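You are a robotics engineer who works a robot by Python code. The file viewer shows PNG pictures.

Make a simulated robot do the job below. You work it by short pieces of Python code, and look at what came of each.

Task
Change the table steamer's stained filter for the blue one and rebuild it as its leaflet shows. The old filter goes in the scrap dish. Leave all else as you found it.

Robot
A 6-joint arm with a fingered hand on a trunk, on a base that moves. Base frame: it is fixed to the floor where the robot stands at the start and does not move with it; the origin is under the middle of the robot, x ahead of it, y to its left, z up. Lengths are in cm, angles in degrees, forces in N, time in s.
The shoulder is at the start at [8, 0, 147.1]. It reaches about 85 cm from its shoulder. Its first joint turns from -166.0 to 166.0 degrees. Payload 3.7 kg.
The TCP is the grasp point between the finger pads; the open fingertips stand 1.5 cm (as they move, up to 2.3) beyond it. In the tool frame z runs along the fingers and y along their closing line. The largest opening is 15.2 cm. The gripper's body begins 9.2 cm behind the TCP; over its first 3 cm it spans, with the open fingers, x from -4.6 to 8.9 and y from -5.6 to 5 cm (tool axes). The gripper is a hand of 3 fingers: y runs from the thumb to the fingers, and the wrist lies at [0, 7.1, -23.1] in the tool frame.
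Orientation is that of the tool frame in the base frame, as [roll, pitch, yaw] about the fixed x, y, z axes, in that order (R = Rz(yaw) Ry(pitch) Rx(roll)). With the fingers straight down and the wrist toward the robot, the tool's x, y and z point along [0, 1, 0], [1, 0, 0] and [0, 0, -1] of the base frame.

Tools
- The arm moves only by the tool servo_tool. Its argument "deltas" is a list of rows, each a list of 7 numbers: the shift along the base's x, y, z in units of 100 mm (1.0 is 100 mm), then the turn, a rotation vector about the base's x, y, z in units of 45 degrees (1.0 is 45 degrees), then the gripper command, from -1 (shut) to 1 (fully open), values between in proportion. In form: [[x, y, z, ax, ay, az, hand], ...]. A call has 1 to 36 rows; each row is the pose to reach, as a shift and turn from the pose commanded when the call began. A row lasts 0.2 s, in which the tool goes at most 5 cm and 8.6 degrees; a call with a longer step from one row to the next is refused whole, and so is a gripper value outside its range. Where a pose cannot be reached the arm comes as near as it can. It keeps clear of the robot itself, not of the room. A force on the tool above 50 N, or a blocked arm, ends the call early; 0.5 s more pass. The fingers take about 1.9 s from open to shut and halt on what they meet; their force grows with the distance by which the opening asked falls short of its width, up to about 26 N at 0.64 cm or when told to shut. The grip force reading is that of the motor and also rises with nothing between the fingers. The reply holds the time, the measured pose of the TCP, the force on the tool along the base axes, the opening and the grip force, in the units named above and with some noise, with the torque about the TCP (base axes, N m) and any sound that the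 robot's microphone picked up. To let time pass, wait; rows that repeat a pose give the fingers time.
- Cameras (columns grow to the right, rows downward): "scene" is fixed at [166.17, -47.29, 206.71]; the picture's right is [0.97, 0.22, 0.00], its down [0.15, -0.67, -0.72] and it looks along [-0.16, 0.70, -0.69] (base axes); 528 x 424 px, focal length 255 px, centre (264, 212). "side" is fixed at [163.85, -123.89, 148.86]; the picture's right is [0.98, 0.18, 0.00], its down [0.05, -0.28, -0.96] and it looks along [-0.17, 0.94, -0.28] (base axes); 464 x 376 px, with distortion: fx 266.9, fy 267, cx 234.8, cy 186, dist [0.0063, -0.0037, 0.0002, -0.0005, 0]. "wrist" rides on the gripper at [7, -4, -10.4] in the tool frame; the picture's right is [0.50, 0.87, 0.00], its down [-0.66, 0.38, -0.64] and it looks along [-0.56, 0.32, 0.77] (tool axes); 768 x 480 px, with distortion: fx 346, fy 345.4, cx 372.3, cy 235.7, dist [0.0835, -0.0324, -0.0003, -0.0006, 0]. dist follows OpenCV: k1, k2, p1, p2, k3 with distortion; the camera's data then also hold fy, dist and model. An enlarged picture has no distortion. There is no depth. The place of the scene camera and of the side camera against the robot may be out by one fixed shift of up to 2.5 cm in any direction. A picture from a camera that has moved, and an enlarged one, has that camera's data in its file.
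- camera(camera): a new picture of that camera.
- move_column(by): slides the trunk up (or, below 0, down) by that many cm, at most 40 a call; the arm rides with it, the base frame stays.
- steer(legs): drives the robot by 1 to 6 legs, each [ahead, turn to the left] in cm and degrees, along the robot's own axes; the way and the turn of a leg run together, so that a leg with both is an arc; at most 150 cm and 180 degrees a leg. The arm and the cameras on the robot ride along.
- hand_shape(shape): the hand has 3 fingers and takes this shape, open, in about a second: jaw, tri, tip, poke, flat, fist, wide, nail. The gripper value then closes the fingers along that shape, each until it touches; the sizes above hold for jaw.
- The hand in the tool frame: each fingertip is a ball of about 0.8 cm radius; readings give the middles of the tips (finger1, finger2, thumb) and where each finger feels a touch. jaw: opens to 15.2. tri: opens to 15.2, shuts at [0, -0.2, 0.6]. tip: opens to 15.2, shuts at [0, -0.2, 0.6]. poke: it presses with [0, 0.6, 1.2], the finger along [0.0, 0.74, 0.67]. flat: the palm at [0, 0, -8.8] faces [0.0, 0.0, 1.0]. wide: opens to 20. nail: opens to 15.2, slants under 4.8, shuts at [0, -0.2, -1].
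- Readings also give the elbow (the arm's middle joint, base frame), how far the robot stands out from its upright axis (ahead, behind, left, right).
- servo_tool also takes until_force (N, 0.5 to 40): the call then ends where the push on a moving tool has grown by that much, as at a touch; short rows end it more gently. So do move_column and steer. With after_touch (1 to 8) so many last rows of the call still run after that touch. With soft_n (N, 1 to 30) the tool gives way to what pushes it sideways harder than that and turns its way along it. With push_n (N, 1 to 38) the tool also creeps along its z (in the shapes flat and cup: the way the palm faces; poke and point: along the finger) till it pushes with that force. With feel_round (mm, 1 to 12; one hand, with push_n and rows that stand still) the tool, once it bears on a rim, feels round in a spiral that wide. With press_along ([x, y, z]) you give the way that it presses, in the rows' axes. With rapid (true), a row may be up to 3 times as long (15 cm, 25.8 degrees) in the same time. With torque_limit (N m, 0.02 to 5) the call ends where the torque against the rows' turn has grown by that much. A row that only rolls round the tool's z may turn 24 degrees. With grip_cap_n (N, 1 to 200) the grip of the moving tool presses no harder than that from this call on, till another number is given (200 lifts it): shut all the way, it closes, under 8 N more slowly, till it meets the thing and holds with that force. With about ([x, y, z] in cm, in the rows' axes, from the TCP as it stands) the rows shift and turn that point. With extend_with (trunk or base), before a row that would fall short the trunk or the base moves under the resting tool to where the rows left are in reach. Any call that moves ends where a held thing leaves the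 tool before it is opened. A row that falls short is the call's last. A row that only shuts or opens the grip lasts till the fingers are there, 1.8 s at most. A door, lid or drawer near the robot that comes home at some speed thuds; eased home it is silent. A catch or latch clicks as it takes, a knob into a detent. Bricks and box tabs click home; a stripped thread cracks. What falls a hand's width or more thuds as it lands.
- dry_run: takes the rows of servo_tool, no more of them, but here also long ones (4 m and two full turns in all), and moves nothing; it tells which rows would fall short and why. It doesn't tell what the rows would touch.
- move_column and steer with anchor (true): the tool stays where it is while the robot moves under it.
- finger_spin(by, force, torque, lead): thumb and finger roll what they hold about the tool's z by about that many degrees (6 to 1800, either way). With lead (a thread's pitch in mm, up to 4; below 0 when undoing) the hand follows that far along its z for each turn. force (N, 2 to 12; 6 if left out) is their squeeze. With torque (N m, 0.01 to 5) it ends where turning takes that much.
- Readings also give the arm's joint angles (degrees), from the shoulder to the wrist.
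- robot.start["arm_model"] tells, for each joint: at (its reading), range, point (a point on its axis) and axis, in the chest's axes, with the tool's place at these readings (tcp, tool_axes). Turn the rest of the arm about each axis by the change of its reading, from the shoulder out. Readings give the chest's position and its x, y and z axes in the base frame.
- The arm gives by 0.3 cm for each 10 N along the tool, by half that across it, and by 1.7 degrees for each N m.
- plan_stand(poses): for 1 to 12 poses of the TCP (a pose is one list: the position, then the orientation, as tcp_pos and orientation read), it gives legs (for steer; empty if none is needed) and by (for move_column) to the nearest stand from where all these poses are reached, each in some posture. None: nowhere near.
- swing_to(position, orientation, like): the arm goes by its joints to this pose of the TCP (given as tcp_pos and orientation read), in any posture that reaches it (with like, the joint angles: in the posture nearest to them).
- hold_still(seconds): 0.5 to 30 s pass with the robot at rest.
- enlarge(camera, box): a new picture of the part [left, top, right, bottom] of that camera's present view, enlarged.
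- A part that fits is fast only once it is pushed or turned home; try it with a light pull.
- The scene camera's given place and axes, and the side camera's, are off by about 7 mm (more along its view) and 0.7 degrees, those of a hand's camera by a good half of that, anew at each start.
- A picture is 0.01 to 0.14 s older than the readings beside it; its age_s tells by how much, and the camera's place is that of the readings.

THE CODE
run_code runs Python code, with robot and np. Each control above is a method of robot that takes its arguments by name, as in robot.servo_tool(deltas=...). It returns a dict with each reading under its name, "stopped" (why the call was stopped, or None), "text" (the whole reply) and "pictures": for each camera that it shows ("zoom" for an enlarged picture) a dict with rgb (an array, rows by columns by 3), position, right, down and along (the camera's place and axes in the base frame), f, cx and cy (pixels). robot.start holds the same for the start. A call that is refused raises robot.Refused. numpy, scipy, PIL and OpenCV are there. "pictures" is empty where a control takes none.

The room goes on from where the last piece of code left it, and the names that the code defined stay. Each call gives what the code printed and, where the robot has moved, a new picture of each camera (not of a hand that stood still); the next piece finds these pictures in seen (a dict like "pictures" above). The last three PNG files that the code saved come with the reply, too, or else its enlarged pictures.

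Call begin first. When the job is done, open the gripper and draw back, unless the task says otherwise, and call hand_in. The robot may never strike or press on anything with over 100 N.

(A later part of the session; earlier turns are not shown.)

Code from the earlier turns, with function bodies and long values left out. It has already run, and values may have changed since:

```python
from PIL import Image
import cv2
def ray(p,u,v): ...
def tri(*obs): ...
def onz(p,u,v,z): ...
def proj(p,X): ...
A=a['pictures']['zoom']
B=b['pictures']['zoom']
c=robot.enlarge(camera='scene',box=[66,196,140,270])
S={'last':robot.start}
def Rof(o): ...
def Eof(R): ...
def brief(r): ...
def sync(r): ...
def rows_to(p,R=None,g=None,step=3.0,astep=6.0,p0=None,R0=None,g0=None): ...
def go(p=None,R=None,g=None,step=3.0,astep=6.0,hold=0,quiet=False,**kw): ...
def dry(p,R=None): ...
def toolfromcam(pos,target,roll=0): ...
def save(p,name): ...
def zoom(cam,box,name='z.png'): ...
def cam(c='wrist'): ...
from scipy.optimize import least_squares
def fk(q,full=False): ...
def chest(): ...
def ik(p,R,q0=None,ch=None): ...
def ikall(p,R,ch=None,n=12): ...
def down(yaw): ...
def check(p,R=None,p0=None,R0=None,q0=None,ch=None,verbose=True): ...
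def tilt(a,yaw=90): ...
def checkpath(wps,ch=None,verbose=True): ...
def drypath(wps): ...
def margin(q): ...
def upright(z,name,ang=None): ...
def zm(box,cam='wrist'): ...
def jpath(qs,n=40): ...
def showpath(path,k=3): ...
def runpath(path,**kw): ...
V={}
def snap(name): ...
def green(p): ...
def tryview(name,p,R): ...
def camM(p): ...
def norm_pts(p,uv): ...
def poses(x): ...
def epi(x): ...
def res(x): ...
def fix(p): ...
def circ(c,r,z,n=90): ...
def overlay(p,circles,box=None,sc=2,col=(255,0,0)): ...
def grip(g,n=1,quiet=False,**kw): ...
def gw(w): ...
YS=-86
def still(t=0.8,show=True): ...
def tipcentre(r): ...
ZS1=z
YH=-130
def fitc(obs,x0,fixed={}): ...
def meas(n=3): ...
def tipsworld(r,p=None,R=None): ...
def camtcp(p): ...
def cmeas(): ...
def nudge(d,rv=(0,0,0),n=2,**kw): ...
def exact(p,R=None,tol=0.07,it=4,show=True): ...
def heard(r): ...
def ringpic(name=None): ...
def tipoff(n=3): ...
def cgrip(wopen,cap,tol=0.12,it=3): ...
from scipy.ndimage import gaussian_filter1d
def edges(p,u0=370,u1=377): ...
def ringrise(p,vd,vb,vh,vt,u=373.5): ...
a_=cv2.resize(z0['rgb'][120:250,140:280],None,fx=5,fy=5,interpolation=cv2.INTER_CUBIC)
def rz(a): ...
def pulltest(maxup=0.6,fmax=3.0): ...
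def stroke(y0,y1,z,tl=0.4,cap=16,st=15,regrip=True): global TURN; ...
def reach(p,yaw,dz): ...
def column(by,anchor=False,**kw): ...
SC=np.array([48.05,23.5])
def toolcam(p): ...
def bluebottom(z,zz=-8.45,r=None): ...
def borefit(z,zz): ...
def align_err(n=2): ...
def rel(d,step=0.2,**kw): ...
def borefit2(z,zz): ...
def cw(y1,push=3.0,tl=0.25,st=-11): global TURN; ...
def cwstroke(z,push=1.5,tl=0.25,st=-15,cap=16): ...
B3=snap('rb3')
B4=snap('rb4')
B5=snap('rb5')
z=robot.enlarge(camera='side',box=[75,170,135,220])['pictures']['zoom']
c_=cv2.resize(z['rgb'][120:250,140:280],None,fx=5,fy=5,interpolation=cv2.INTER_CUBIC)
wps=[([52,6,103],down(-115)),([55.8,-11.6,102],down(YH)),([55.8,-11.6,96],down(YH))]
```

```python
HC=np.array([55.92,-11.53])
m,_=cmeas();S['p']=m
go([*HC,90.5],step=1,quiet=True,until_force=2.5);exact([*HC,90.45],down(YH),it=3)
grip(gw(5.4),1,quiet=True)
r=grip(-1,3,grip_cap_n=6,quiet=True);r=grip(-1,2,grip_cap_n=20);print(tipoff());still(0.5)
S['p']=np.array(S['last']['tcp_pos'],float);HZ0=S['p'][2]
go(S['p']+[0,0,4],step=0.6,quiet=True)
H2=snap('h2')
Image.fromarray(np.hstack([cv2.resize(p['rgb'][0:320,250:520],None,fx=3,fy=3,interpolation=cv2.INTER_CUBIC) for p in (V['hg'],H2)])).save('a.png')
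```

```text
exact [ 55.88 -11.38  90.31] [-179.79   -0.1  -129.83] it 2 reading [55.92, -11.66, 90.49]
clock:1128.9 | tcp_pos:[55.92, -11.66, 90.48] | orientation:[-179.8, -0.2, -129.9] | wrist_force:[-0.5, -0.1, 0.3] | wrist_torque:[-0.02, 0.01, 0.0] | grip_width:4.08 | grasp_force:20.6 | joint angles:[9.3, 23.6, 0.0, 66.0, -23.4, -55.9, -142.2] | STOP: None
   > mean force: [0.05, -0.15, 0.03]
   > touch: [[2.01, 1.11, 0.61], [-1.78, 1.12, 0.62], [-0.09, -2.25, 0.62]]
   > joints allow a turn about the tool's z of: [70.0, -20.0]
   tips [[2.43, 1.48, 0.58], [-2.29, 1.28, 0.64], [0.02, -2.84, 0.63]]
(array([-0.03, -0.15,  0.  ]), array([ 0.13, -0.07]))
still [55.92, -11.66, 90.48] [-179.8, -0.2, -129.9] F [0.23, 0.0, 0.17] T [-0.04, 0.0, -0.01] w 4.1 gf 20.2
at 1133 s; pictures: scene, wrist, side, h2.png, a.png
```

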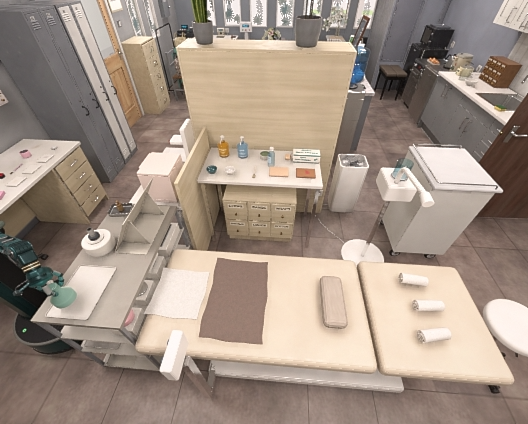

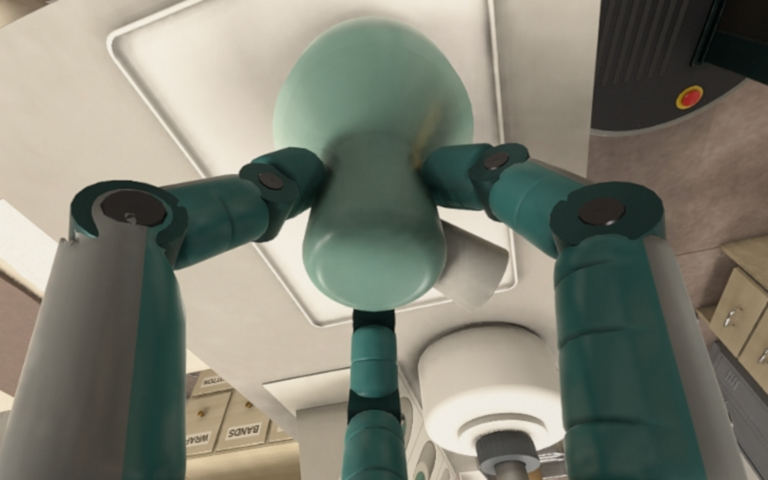

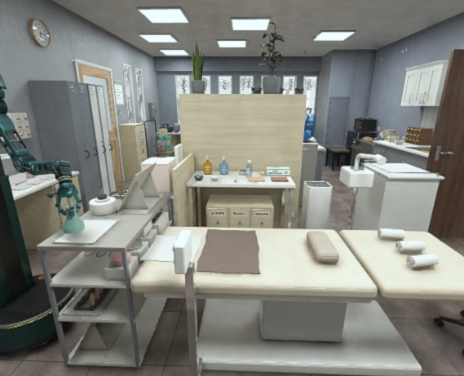

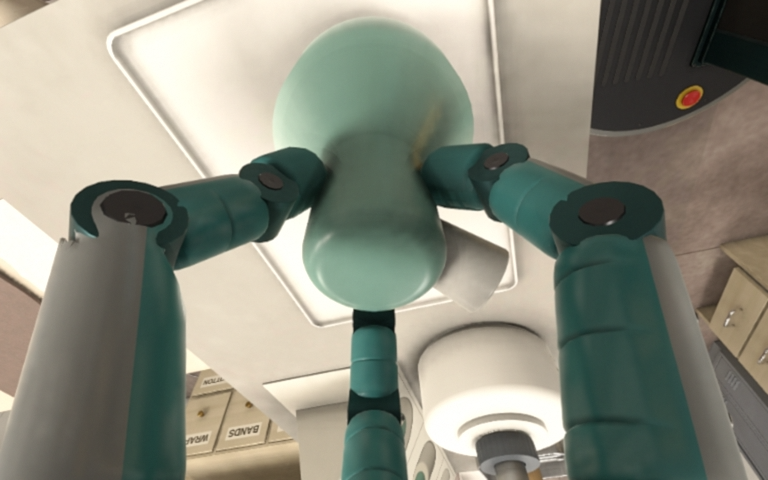

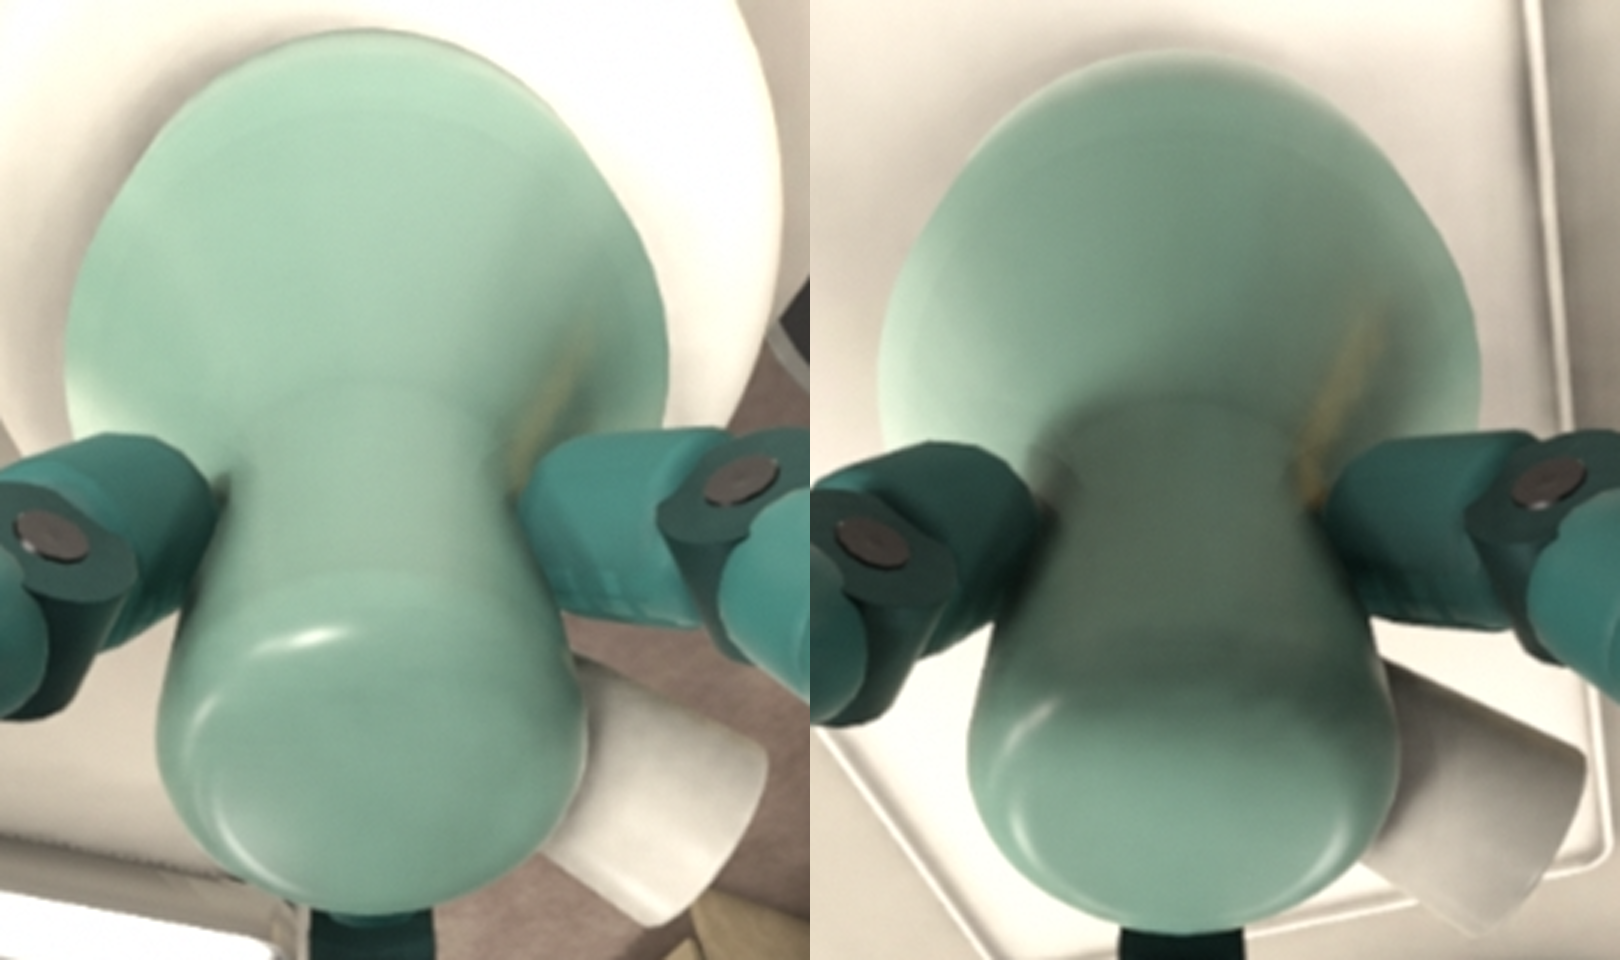

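```python
wps=[([*HC,104],down(YH)),([52,6,111],down(-112)),([*SC,111],down(YS))]
if checkpath(wps)<0.1:
    for p,R in wps: r=go(p,R,quiet=True,step=2,astep=4)
    exact([48.1,23.5,111],down(YS),it=2)
    BOX4=[260,0,484,140];ZH=zm(BOX4);save(ZH,'a.png')
    z=robot.enlarge(camera='side',box=[65,150,145,220])['pictures']['zoom']
    Image.fromarray(np.hstack([ZS1['rgb'],z['rgb']])).save('b.png')
```

```text
check: worst err 0.00 max step 4.7 end q [   9.23   26.29    0.     91.23  -19.38  -82.18 -152.74]
check: worst err 0.00 max step 4.2 end q [ -13.11   25.22    0.    110.59  -22.08 -100.52 -155.94]
check: worst err 0.00 max step 3.8 end q [ -34.96   27.64    0.    106.05  -19.48  -97.5  -157.97]
exact [ 48.1   23.53 110.94] [-179.75   -0.08  -86.06] it 1 reading [48.01, 23.35, 110.95]
at 1143 s; pictures: scene, wrist, side, a.png, b.png
```

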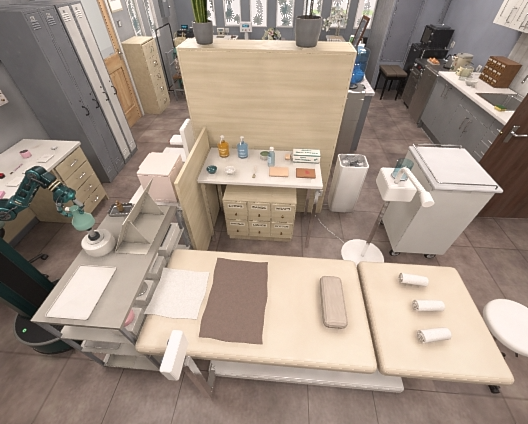

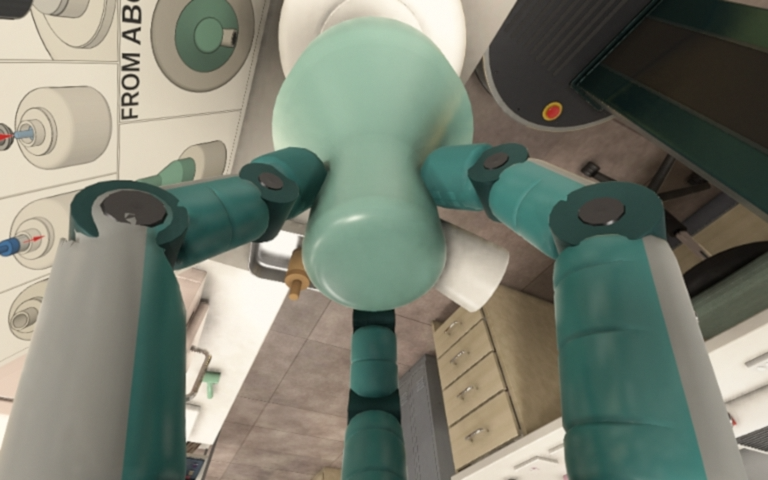

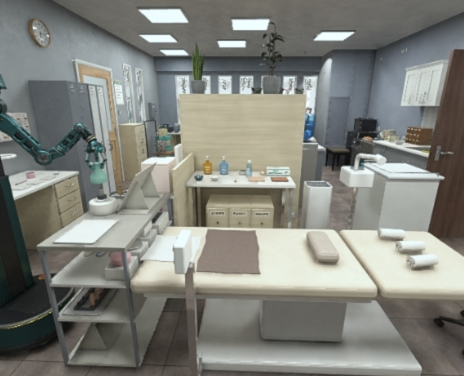

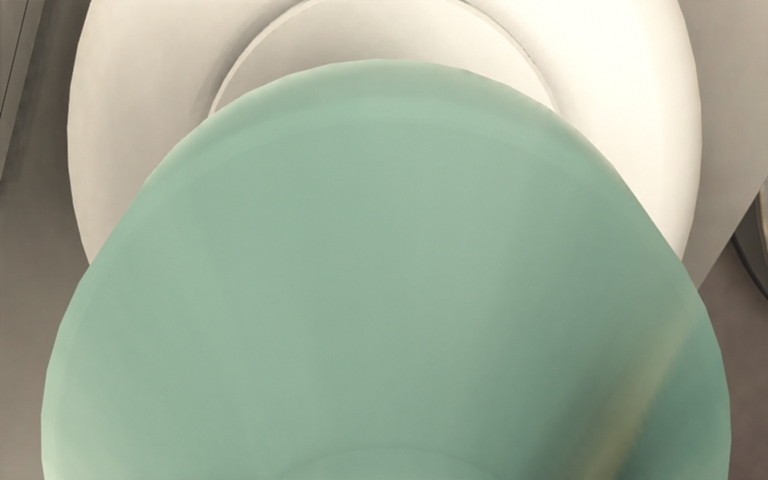

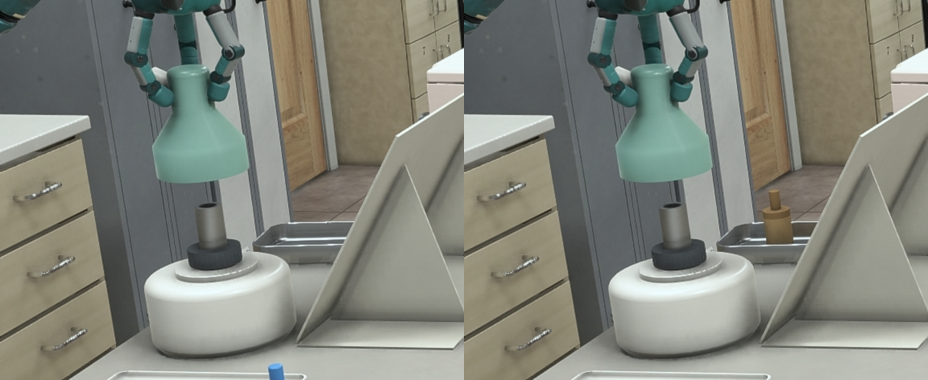

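```python
def hoodfit(p,zb):
    im=p['rgb'].astype(float);gm=im[...,1]-im[...,0];pts=[]
    for u in range(325,422,4):
        col=gaussian_filter1d(gm[:70,u-1:u+2].mean(1),0.7);lo=col[:4].mean();i0=np.argmax(col>lo+12)
        hi=col[min(i0+3,69)];th=(lo+hi)/2;i=np.argmax(col>th);pts.append((u,i-1+(th-col[i-1])/(col[i]-col[i-1])))
    return fitc([(toolcam(p),pts)],[0,0,zb,4.92],{'z':zb,'r':4.92})
def tankfit(p,zt):
    g=p['rgb'].astype(float).mean(2);pts=[]
    for v in range(4,130,5):
        d=gaussian_filter1d(g[v-1:v+2].mean(0),0.8,order=1)
        for a0,a1,s in ((222,268,1),(478,522,-1)):
            i=a0+np.argmax(s*d[a0:a1]);e=s*d
            pts.append((i+0.5*(e[i-1]-e[i+1])/(e[i-1]-2*e[i]+e[i+1]),v))
    tc=toolcam(p)
    s=least_squares(lambda x:np.array([np.linalg.norm(onz(tc,u,w,zt)[:2]-x[:2])-x[2] for u,w in pts]),[0,0,7.95],loss='cauchy',f_scale=0.03)
    return s.x,float(np.median(np.abs(s.fun)))
print('ref',hoodfit(V['hg'],-10.1),tankfit(V['hg'],87.3-98.65))
m,_=cmeas();S['p']=m
go([48.15,23.4,102],step=1,quiet=True,until_force=2.5)
go([48.15,23.4,100.2],step=0.3,quiet=True,until_force=2.5);still(0.5)
H3=snap('h3');m=camtcp(H3)[0];print(m)
print('now',hoodfit(H3,-10.05),tankfit(H3,87.3-m[2]))
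z=robot.enlarge(camera='side',box=[80,172,125,208])['pictures']['zoom'];save(z,'b.png')
```

```text
ref (array([  0.05,  -0.02, -10.1 ,   4.92]), 0.007812012928588398) (array([-0.03, -0.11,  8.11]), 0.00531785968508558)
still [48.16, 23.25, 100.22] [-179.8, -0.3, -85.9] F [0.36, -0.17, -0.39] T [-0.04, -0.01, 0.01] w 4.13 gf 20.6
[ 48.05  23.5  100.25]
now (array([ -0.19,  -0.06, -10.05,   4.92]), 0.014930801429679222) (array([-0.2 , -0.23,  8.07]), 0.003927644922084639)
at 1150 s; pictures: scene, wrist, side, h3.png, b.png
```

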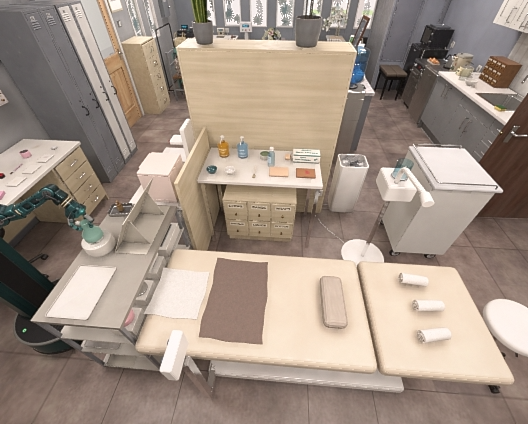

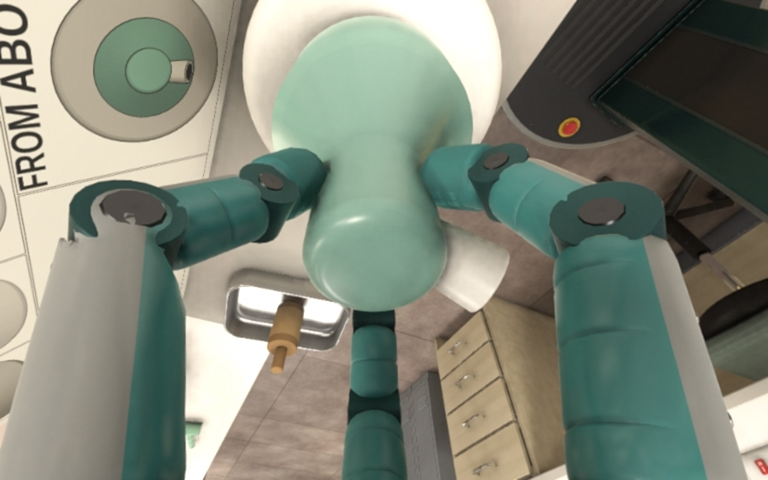

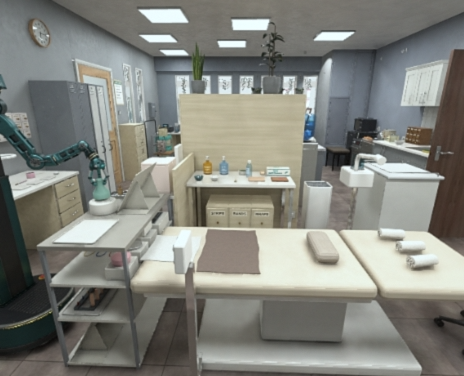

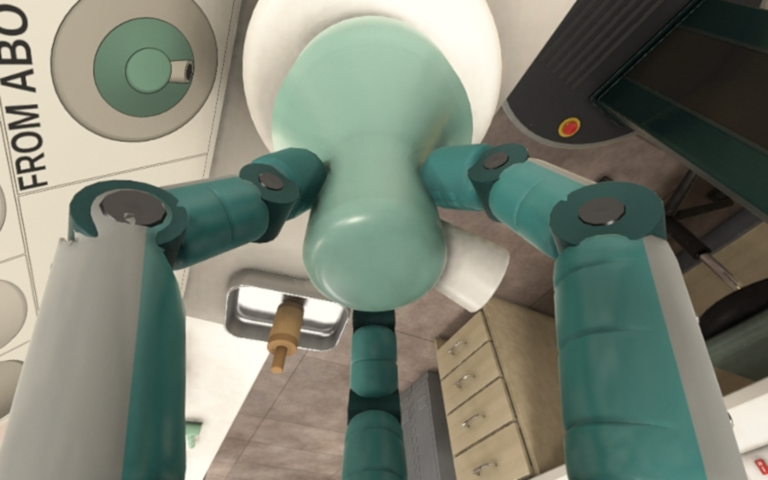

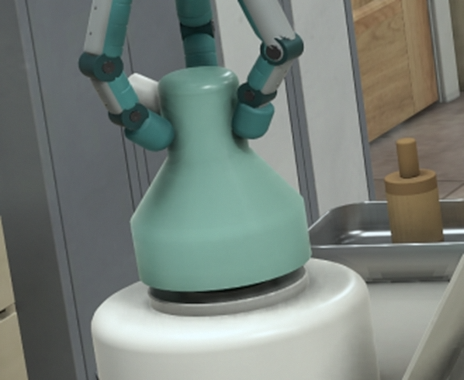

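```python
S['p']=np.array(S['last']['tcp_pos'],float)
rel([-0.06,-0.06,-0.1],0.3)
r=rel([0,0,-1.7],0.15,until_force=4);print(heard(r));r=still(0.5);print(heard(r))
H4=snap('h4');m=camtcp(H4)[0];print(m)
print('now',hoodfit(H4,-10.05),tankfit(H4,87.3-m[2]))
z=robot.enlarge(camera='side',box=[80,172,125,208])['pictures']['zoom'];save(z,'b.png')
```

```text
[]
still [48.23, 23.09, 98.45] [-179.8, -0.3, -85.9] F [0.45, 0.02, -0.53] T [-0.07, -0.03, -0.02] w 4.13 gf 19.7
[]
[48.05 23.39 98.37]
now (array([ -0.14,  -0.1 , -10.05,   4.92]), 0.00810826158080617) (array([-0.29, -0.21,  8.05]), 0.003600560528592922)
at 1155 s; pictures: scene, wrist, side, h4.png, b.png
```

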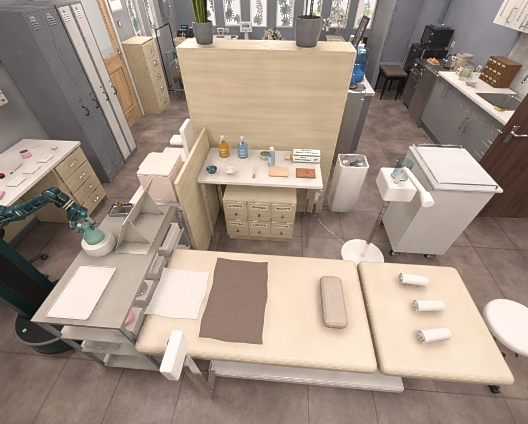

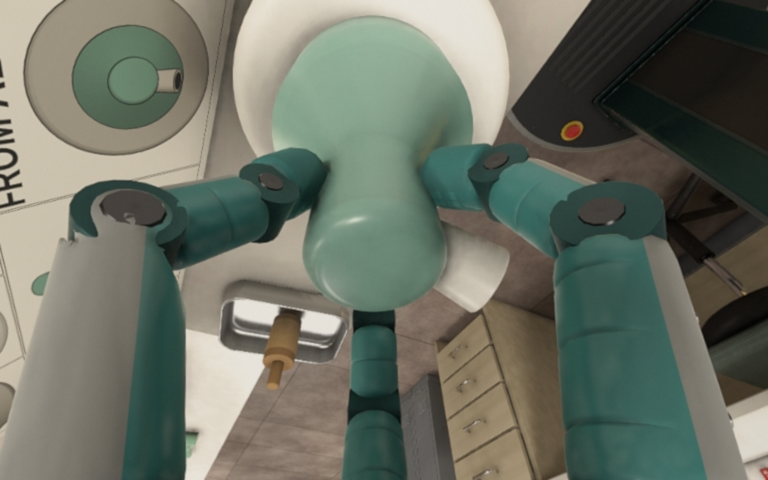

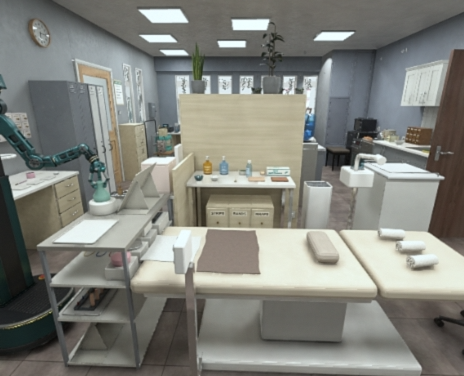

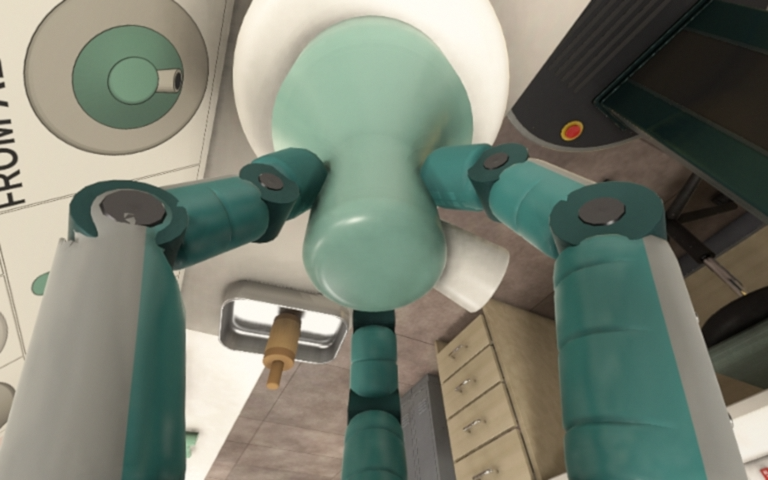

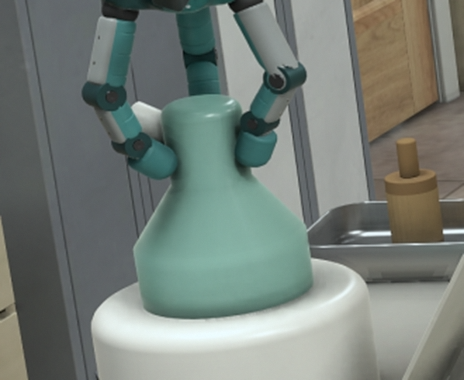

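```python
for i in range(10):
    r=nudge([0,0,-0.1],n=2);h=heard(r);r=still(0.5);h+=heard(r)
    if h: print(h);break
    if r['mean force'][2]>14: break
z=robot.enlarge(camera='side',box=[80,172,125,208])['pictures']['zoom'];save(z,'b.png')
```

```text
still [48.19, 23.05, 98.43] [-179.8, -0.3, -85.9] F [0.38, 0.67, 0.92] T [-0.01, 0.0, 0.04] w 4.13 gf 19.6
still [48.15, 23.32, 98.49] [-179.7, -0.2, -85.9] F [1.48, 3.11, 1.8] T [-0.03, 0.0, 0.0] w 4.11 gf 20.2
['heard: snap']
at 1158 s; pictures: scene, wrist, side, b.png
```

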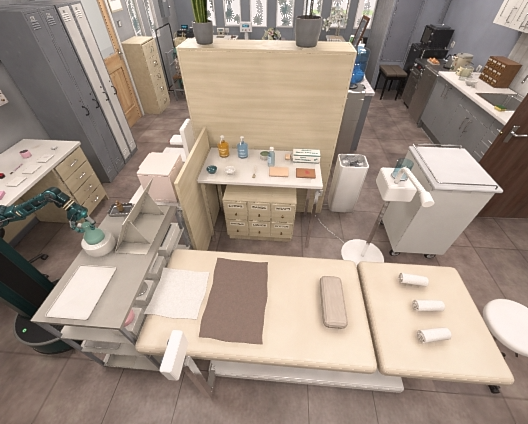

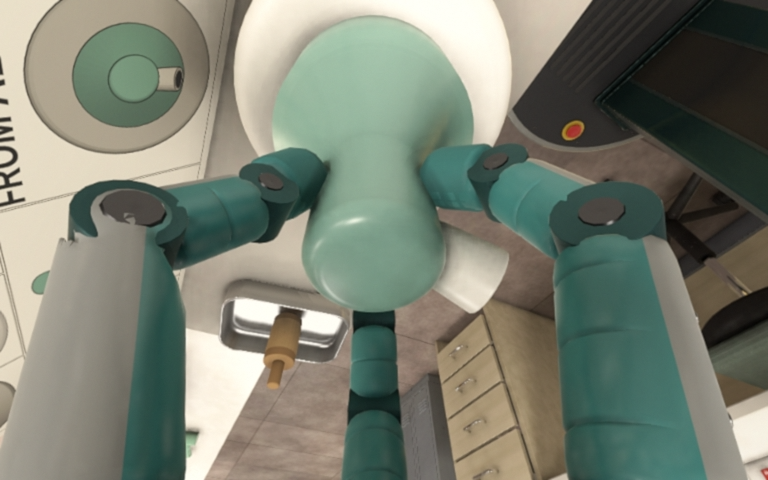

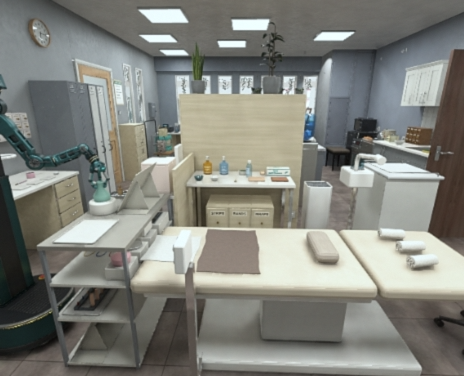

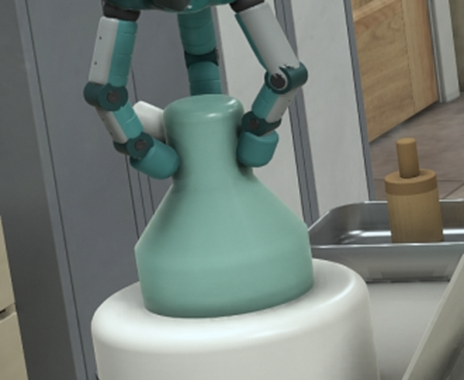

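```python
nudge([0.02,0.04,-0.12]);r=still(0.5);print(heard(r))
tot=0
for i in range(8):
    r=nudge([0,0,0.06],n=2);tot+=0.06;h=heard(r);r=still(0.5);h+=heard(r)
    if h: print(h);break
    if r['mean force'][2]<-1.8: break
nudge([0,0,-0.2]);r=still(0.5);print(heard(r))
r=grip(gw(5.4),1,quiet=True);print(heard(r));r=grip(gw(8.5),1,quiet=True);print(heard(r))
S['p']=np.array(S['last']['tcp_pos'],float)
r=go([48.1,23.4,104],step=1,quiet=True,until_force=3);print(heard(r))
exact([48.14,23.53,103.98],down(-86),it=2)
H5=snap('h5')
Image.fromarray(np.hstack([cv2.resize(p['rgb'][0:260,240:520],None,fx=3,fy=3,interpolation=cv2.INTER_CUBIC) for p in (V['h0'],H5)])).save('a.png')
```

```text
still [48.15, 23.32, 98.48] [-179.7, -0.2, -85.9] F [1.2, 2.26, 3.6] T [-0.04, -0.02, 0.02] w 4.11 gf 20.0
[]
still [48.15, 23.32, 98.48] [-179.7, -0.2, -85.9] F [1.36, 2.72, 3.85] T [-0.01, 0.01, 0.0] w 4.11 gf 20.0
still [48.15, 23.32, 98.48] [-179.7, -0.2, -85.9] F [1.24, 2.32, 4.15] T [-0.04, 0.03, -0.03] w 4.11 gf 20.3
still [48.15, 23.31, 98.49] [-179.7, -0.2, -85.9] F [1.23, 3.41, 1.88] T [-0.01, 0.08, -0.04] w 4.11 gf 20.3
still [48.14, 23.31, 98.5] [-179.7, -0.2, -85.9] F [1.24, 3.82, 0.45] T [-0.01, -0.03, -0.02] w 4.11 gf 20.0
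still [48.15, 23.31, 98.49] [-179.8, -0.2, -85.9] F [0.17, 3.53, 0.68] T [-0.01, -0.01, -0.03] w 4.16 gf 20.3
still [48.14, 23.32, 98.5] [-179.8, -0.3, -85.9] F [1.93, 2.82, -1.24] T [0.01, -0.03, 0.0] w 4.14 gf 19.9
still [48.14, 23.32, 98.51] [-179.8, -0.3, -85.9] F [1.71, 2.7, -0.98] T [-0.03, -0.04, -0.01] w 4.13 gf 19.5
still [48.13, 23.32, 98.52] [-179.8, -0.3, -85.9] F [2.57, 2.81, -2.58] T [-0.02, -0.02, 0.01] w 4.11 gf 20.0
still [48.14, 23.31, 98.5] [-179.7, -0.2, -85.9] F [1.81, 3.94, 0.43] T [0.0, -0.04, 0.03] w 4.11 gf 20.0
[]
[]
[]
[]
exact [ 48.1   23.5  103.98] [-179.84   -0.1   -86.02] it 1 reading [48.04, 23.21, 104.08]
at 1179 s; pictures: scene, wrist, side, h5.png, a.png
```

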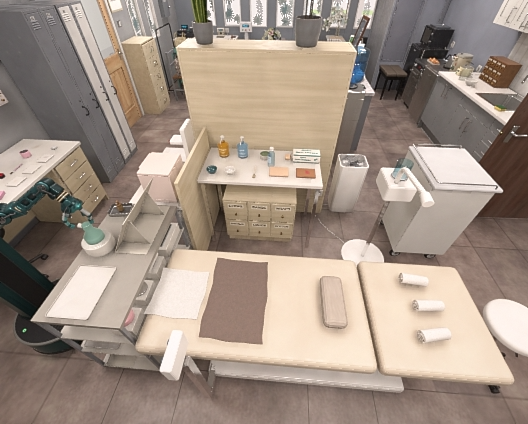

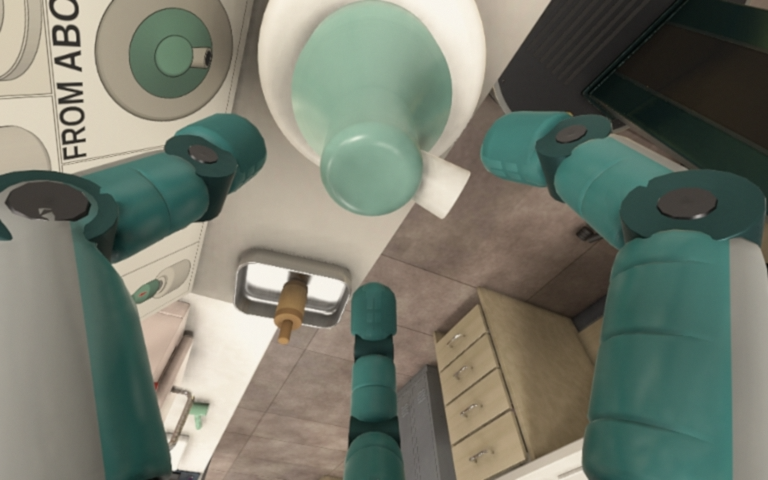

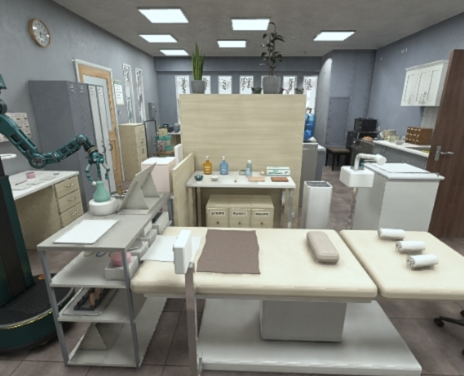

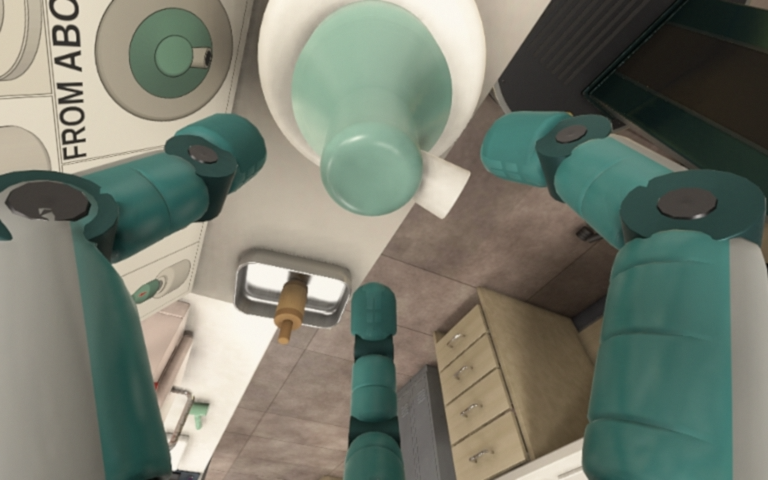

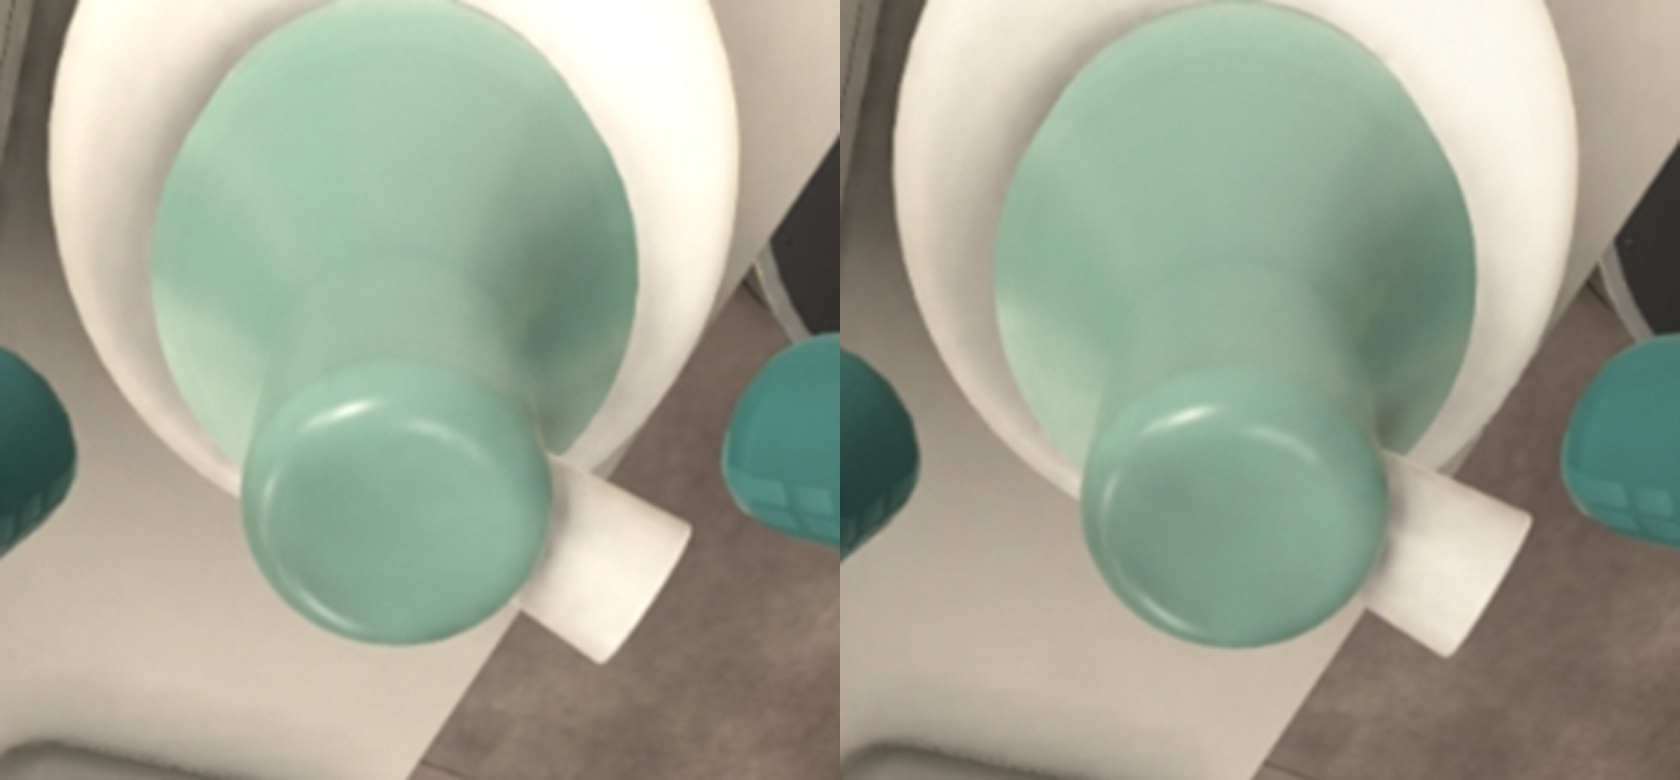

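```python
wps=[([*SC,110],down(-88)),([47,-2,108],down(-125))]
if checkpath(wps)<0.1:
    for p,R in wps: r=go(p,R,quiet=True)
r=grip(1.0,2);print(heard(r));r=still(2.0);print(heard(r))
c2=robot.enlarge(camera='scene',box=[66,196,140,270])['pictures']['zoom'];d2=robot.enlarge(camera='side',box=[70,170,140,240])['pictures']['zoom']
Image.fromarray(np.hstack([c['pictures']['zoom']['rgb'],c2['rgb']])).save('a.png')
a2=robot.enlarge(camera='scene',box=[20,170,190,340])['pictures']['zoom']
Image.fromarray(np.hstack([A['rgb'],a2['rgb']])).save('b.png')
b2=robot.enlarge(camera='side',box=[20,150,180,290])['pictures']['zoom']
Image.fromarray(np.hstack([B['rgb'],b2['rgb']])).save('c.png')
```

```text
check: worst err 0.00 max step 3.8 end q [ -35.06   26.88    0.    105.27  -20.67  -96.58 -155.97]
check: worst err 0.00 max step 4.1 end q [  -3.38   15.25    0.    119.98  -23.97 -100.89 -153.56]
clock:1184.3 | tcp_pos:[46.97, -2.27, 108.13] | orientation:[-179.8, 0.0, -124.7] | wrist_force:[0.3, 0.5, 0.2] | wrist_torque:[0.07, -0.03, 0.02] | grip_width:15.07 | grasp_force:0.0 | joint angles:[-3.0, 15.0, 0.0, 120.4, -23.7, -100.6, -154.1] | STOP: None
   > mean force: [-0.11, -0.1, 0.19]
   > joints allow a turn about the tool's z of: [30.0, -20.0]
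   tips [[7.3, 4.12, 0.63], [-7.3, 4.13, 0.64], [0.0, -8.43, 0.58]]
[]
still [46.97, -2.28, 108.13] [-179.8, 0.0, -124.7] F [0.01, 0.01, 0.19] T [0.0, 0.03, -0.01] w 15.07 gf 0.0
[]
at 1186 s; pictures: scene, wrist, side, a.png, b.png, c.png
```

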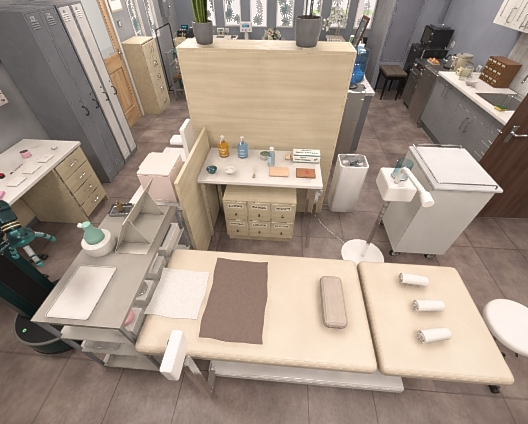

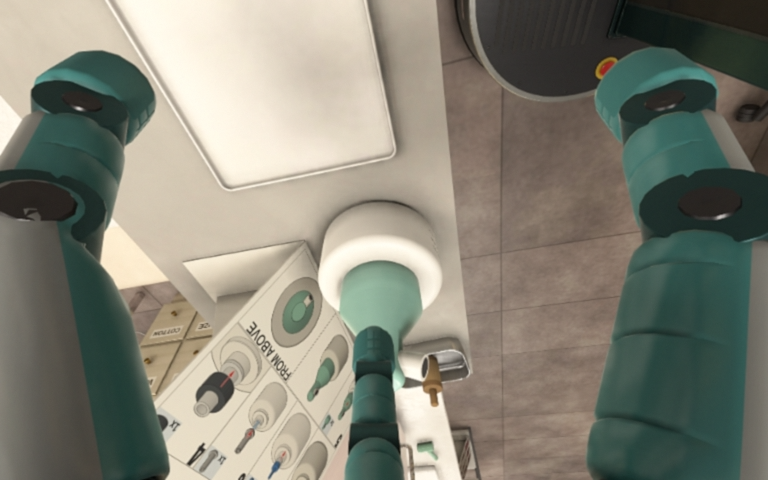

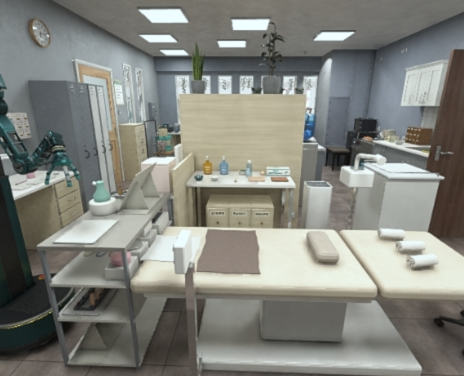

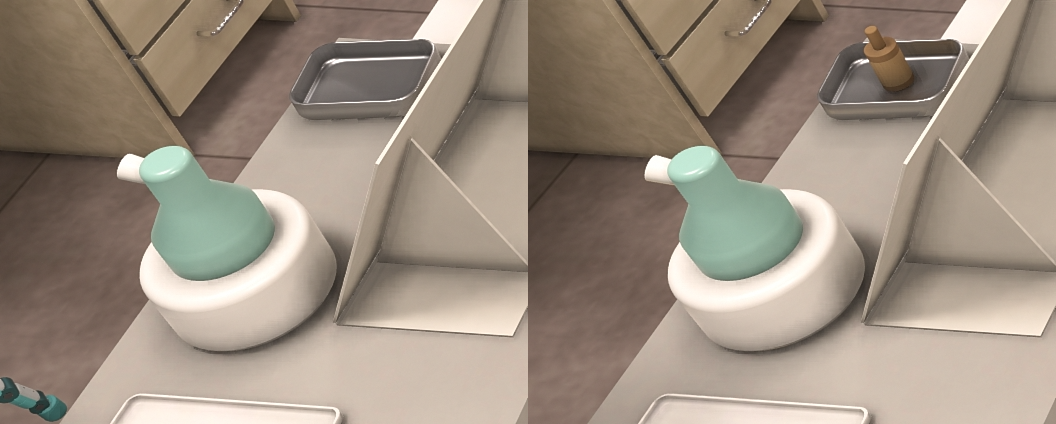

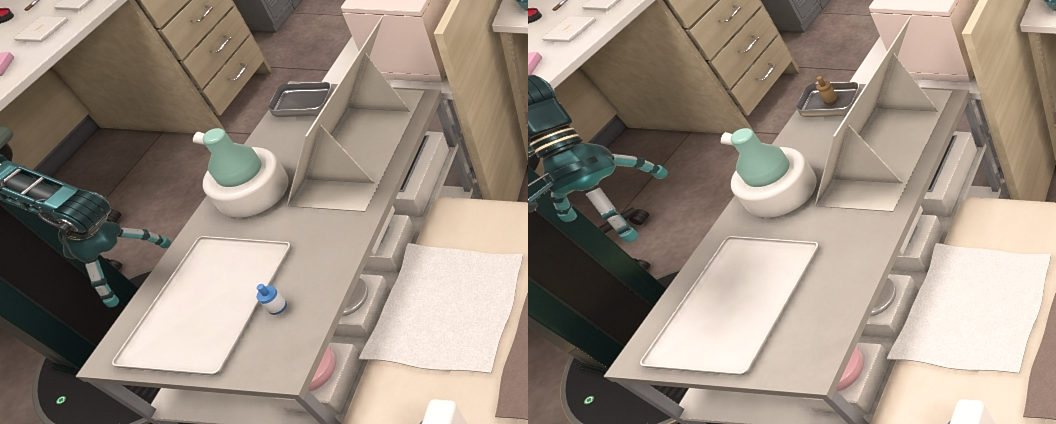

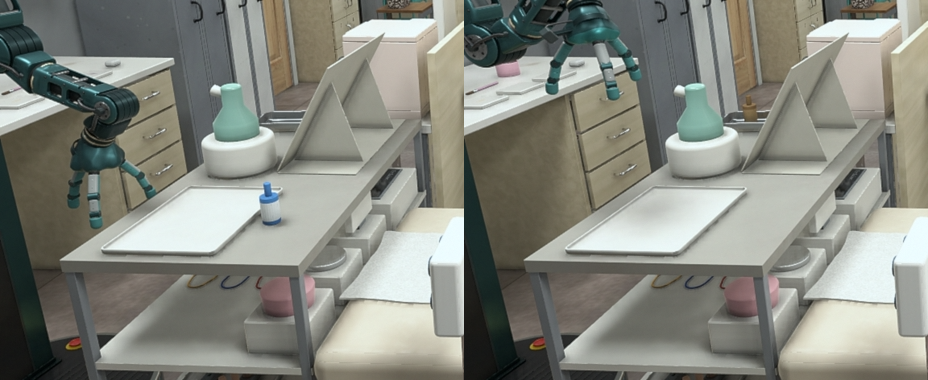

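Request:
hand_in()

```text
Handed in.
```

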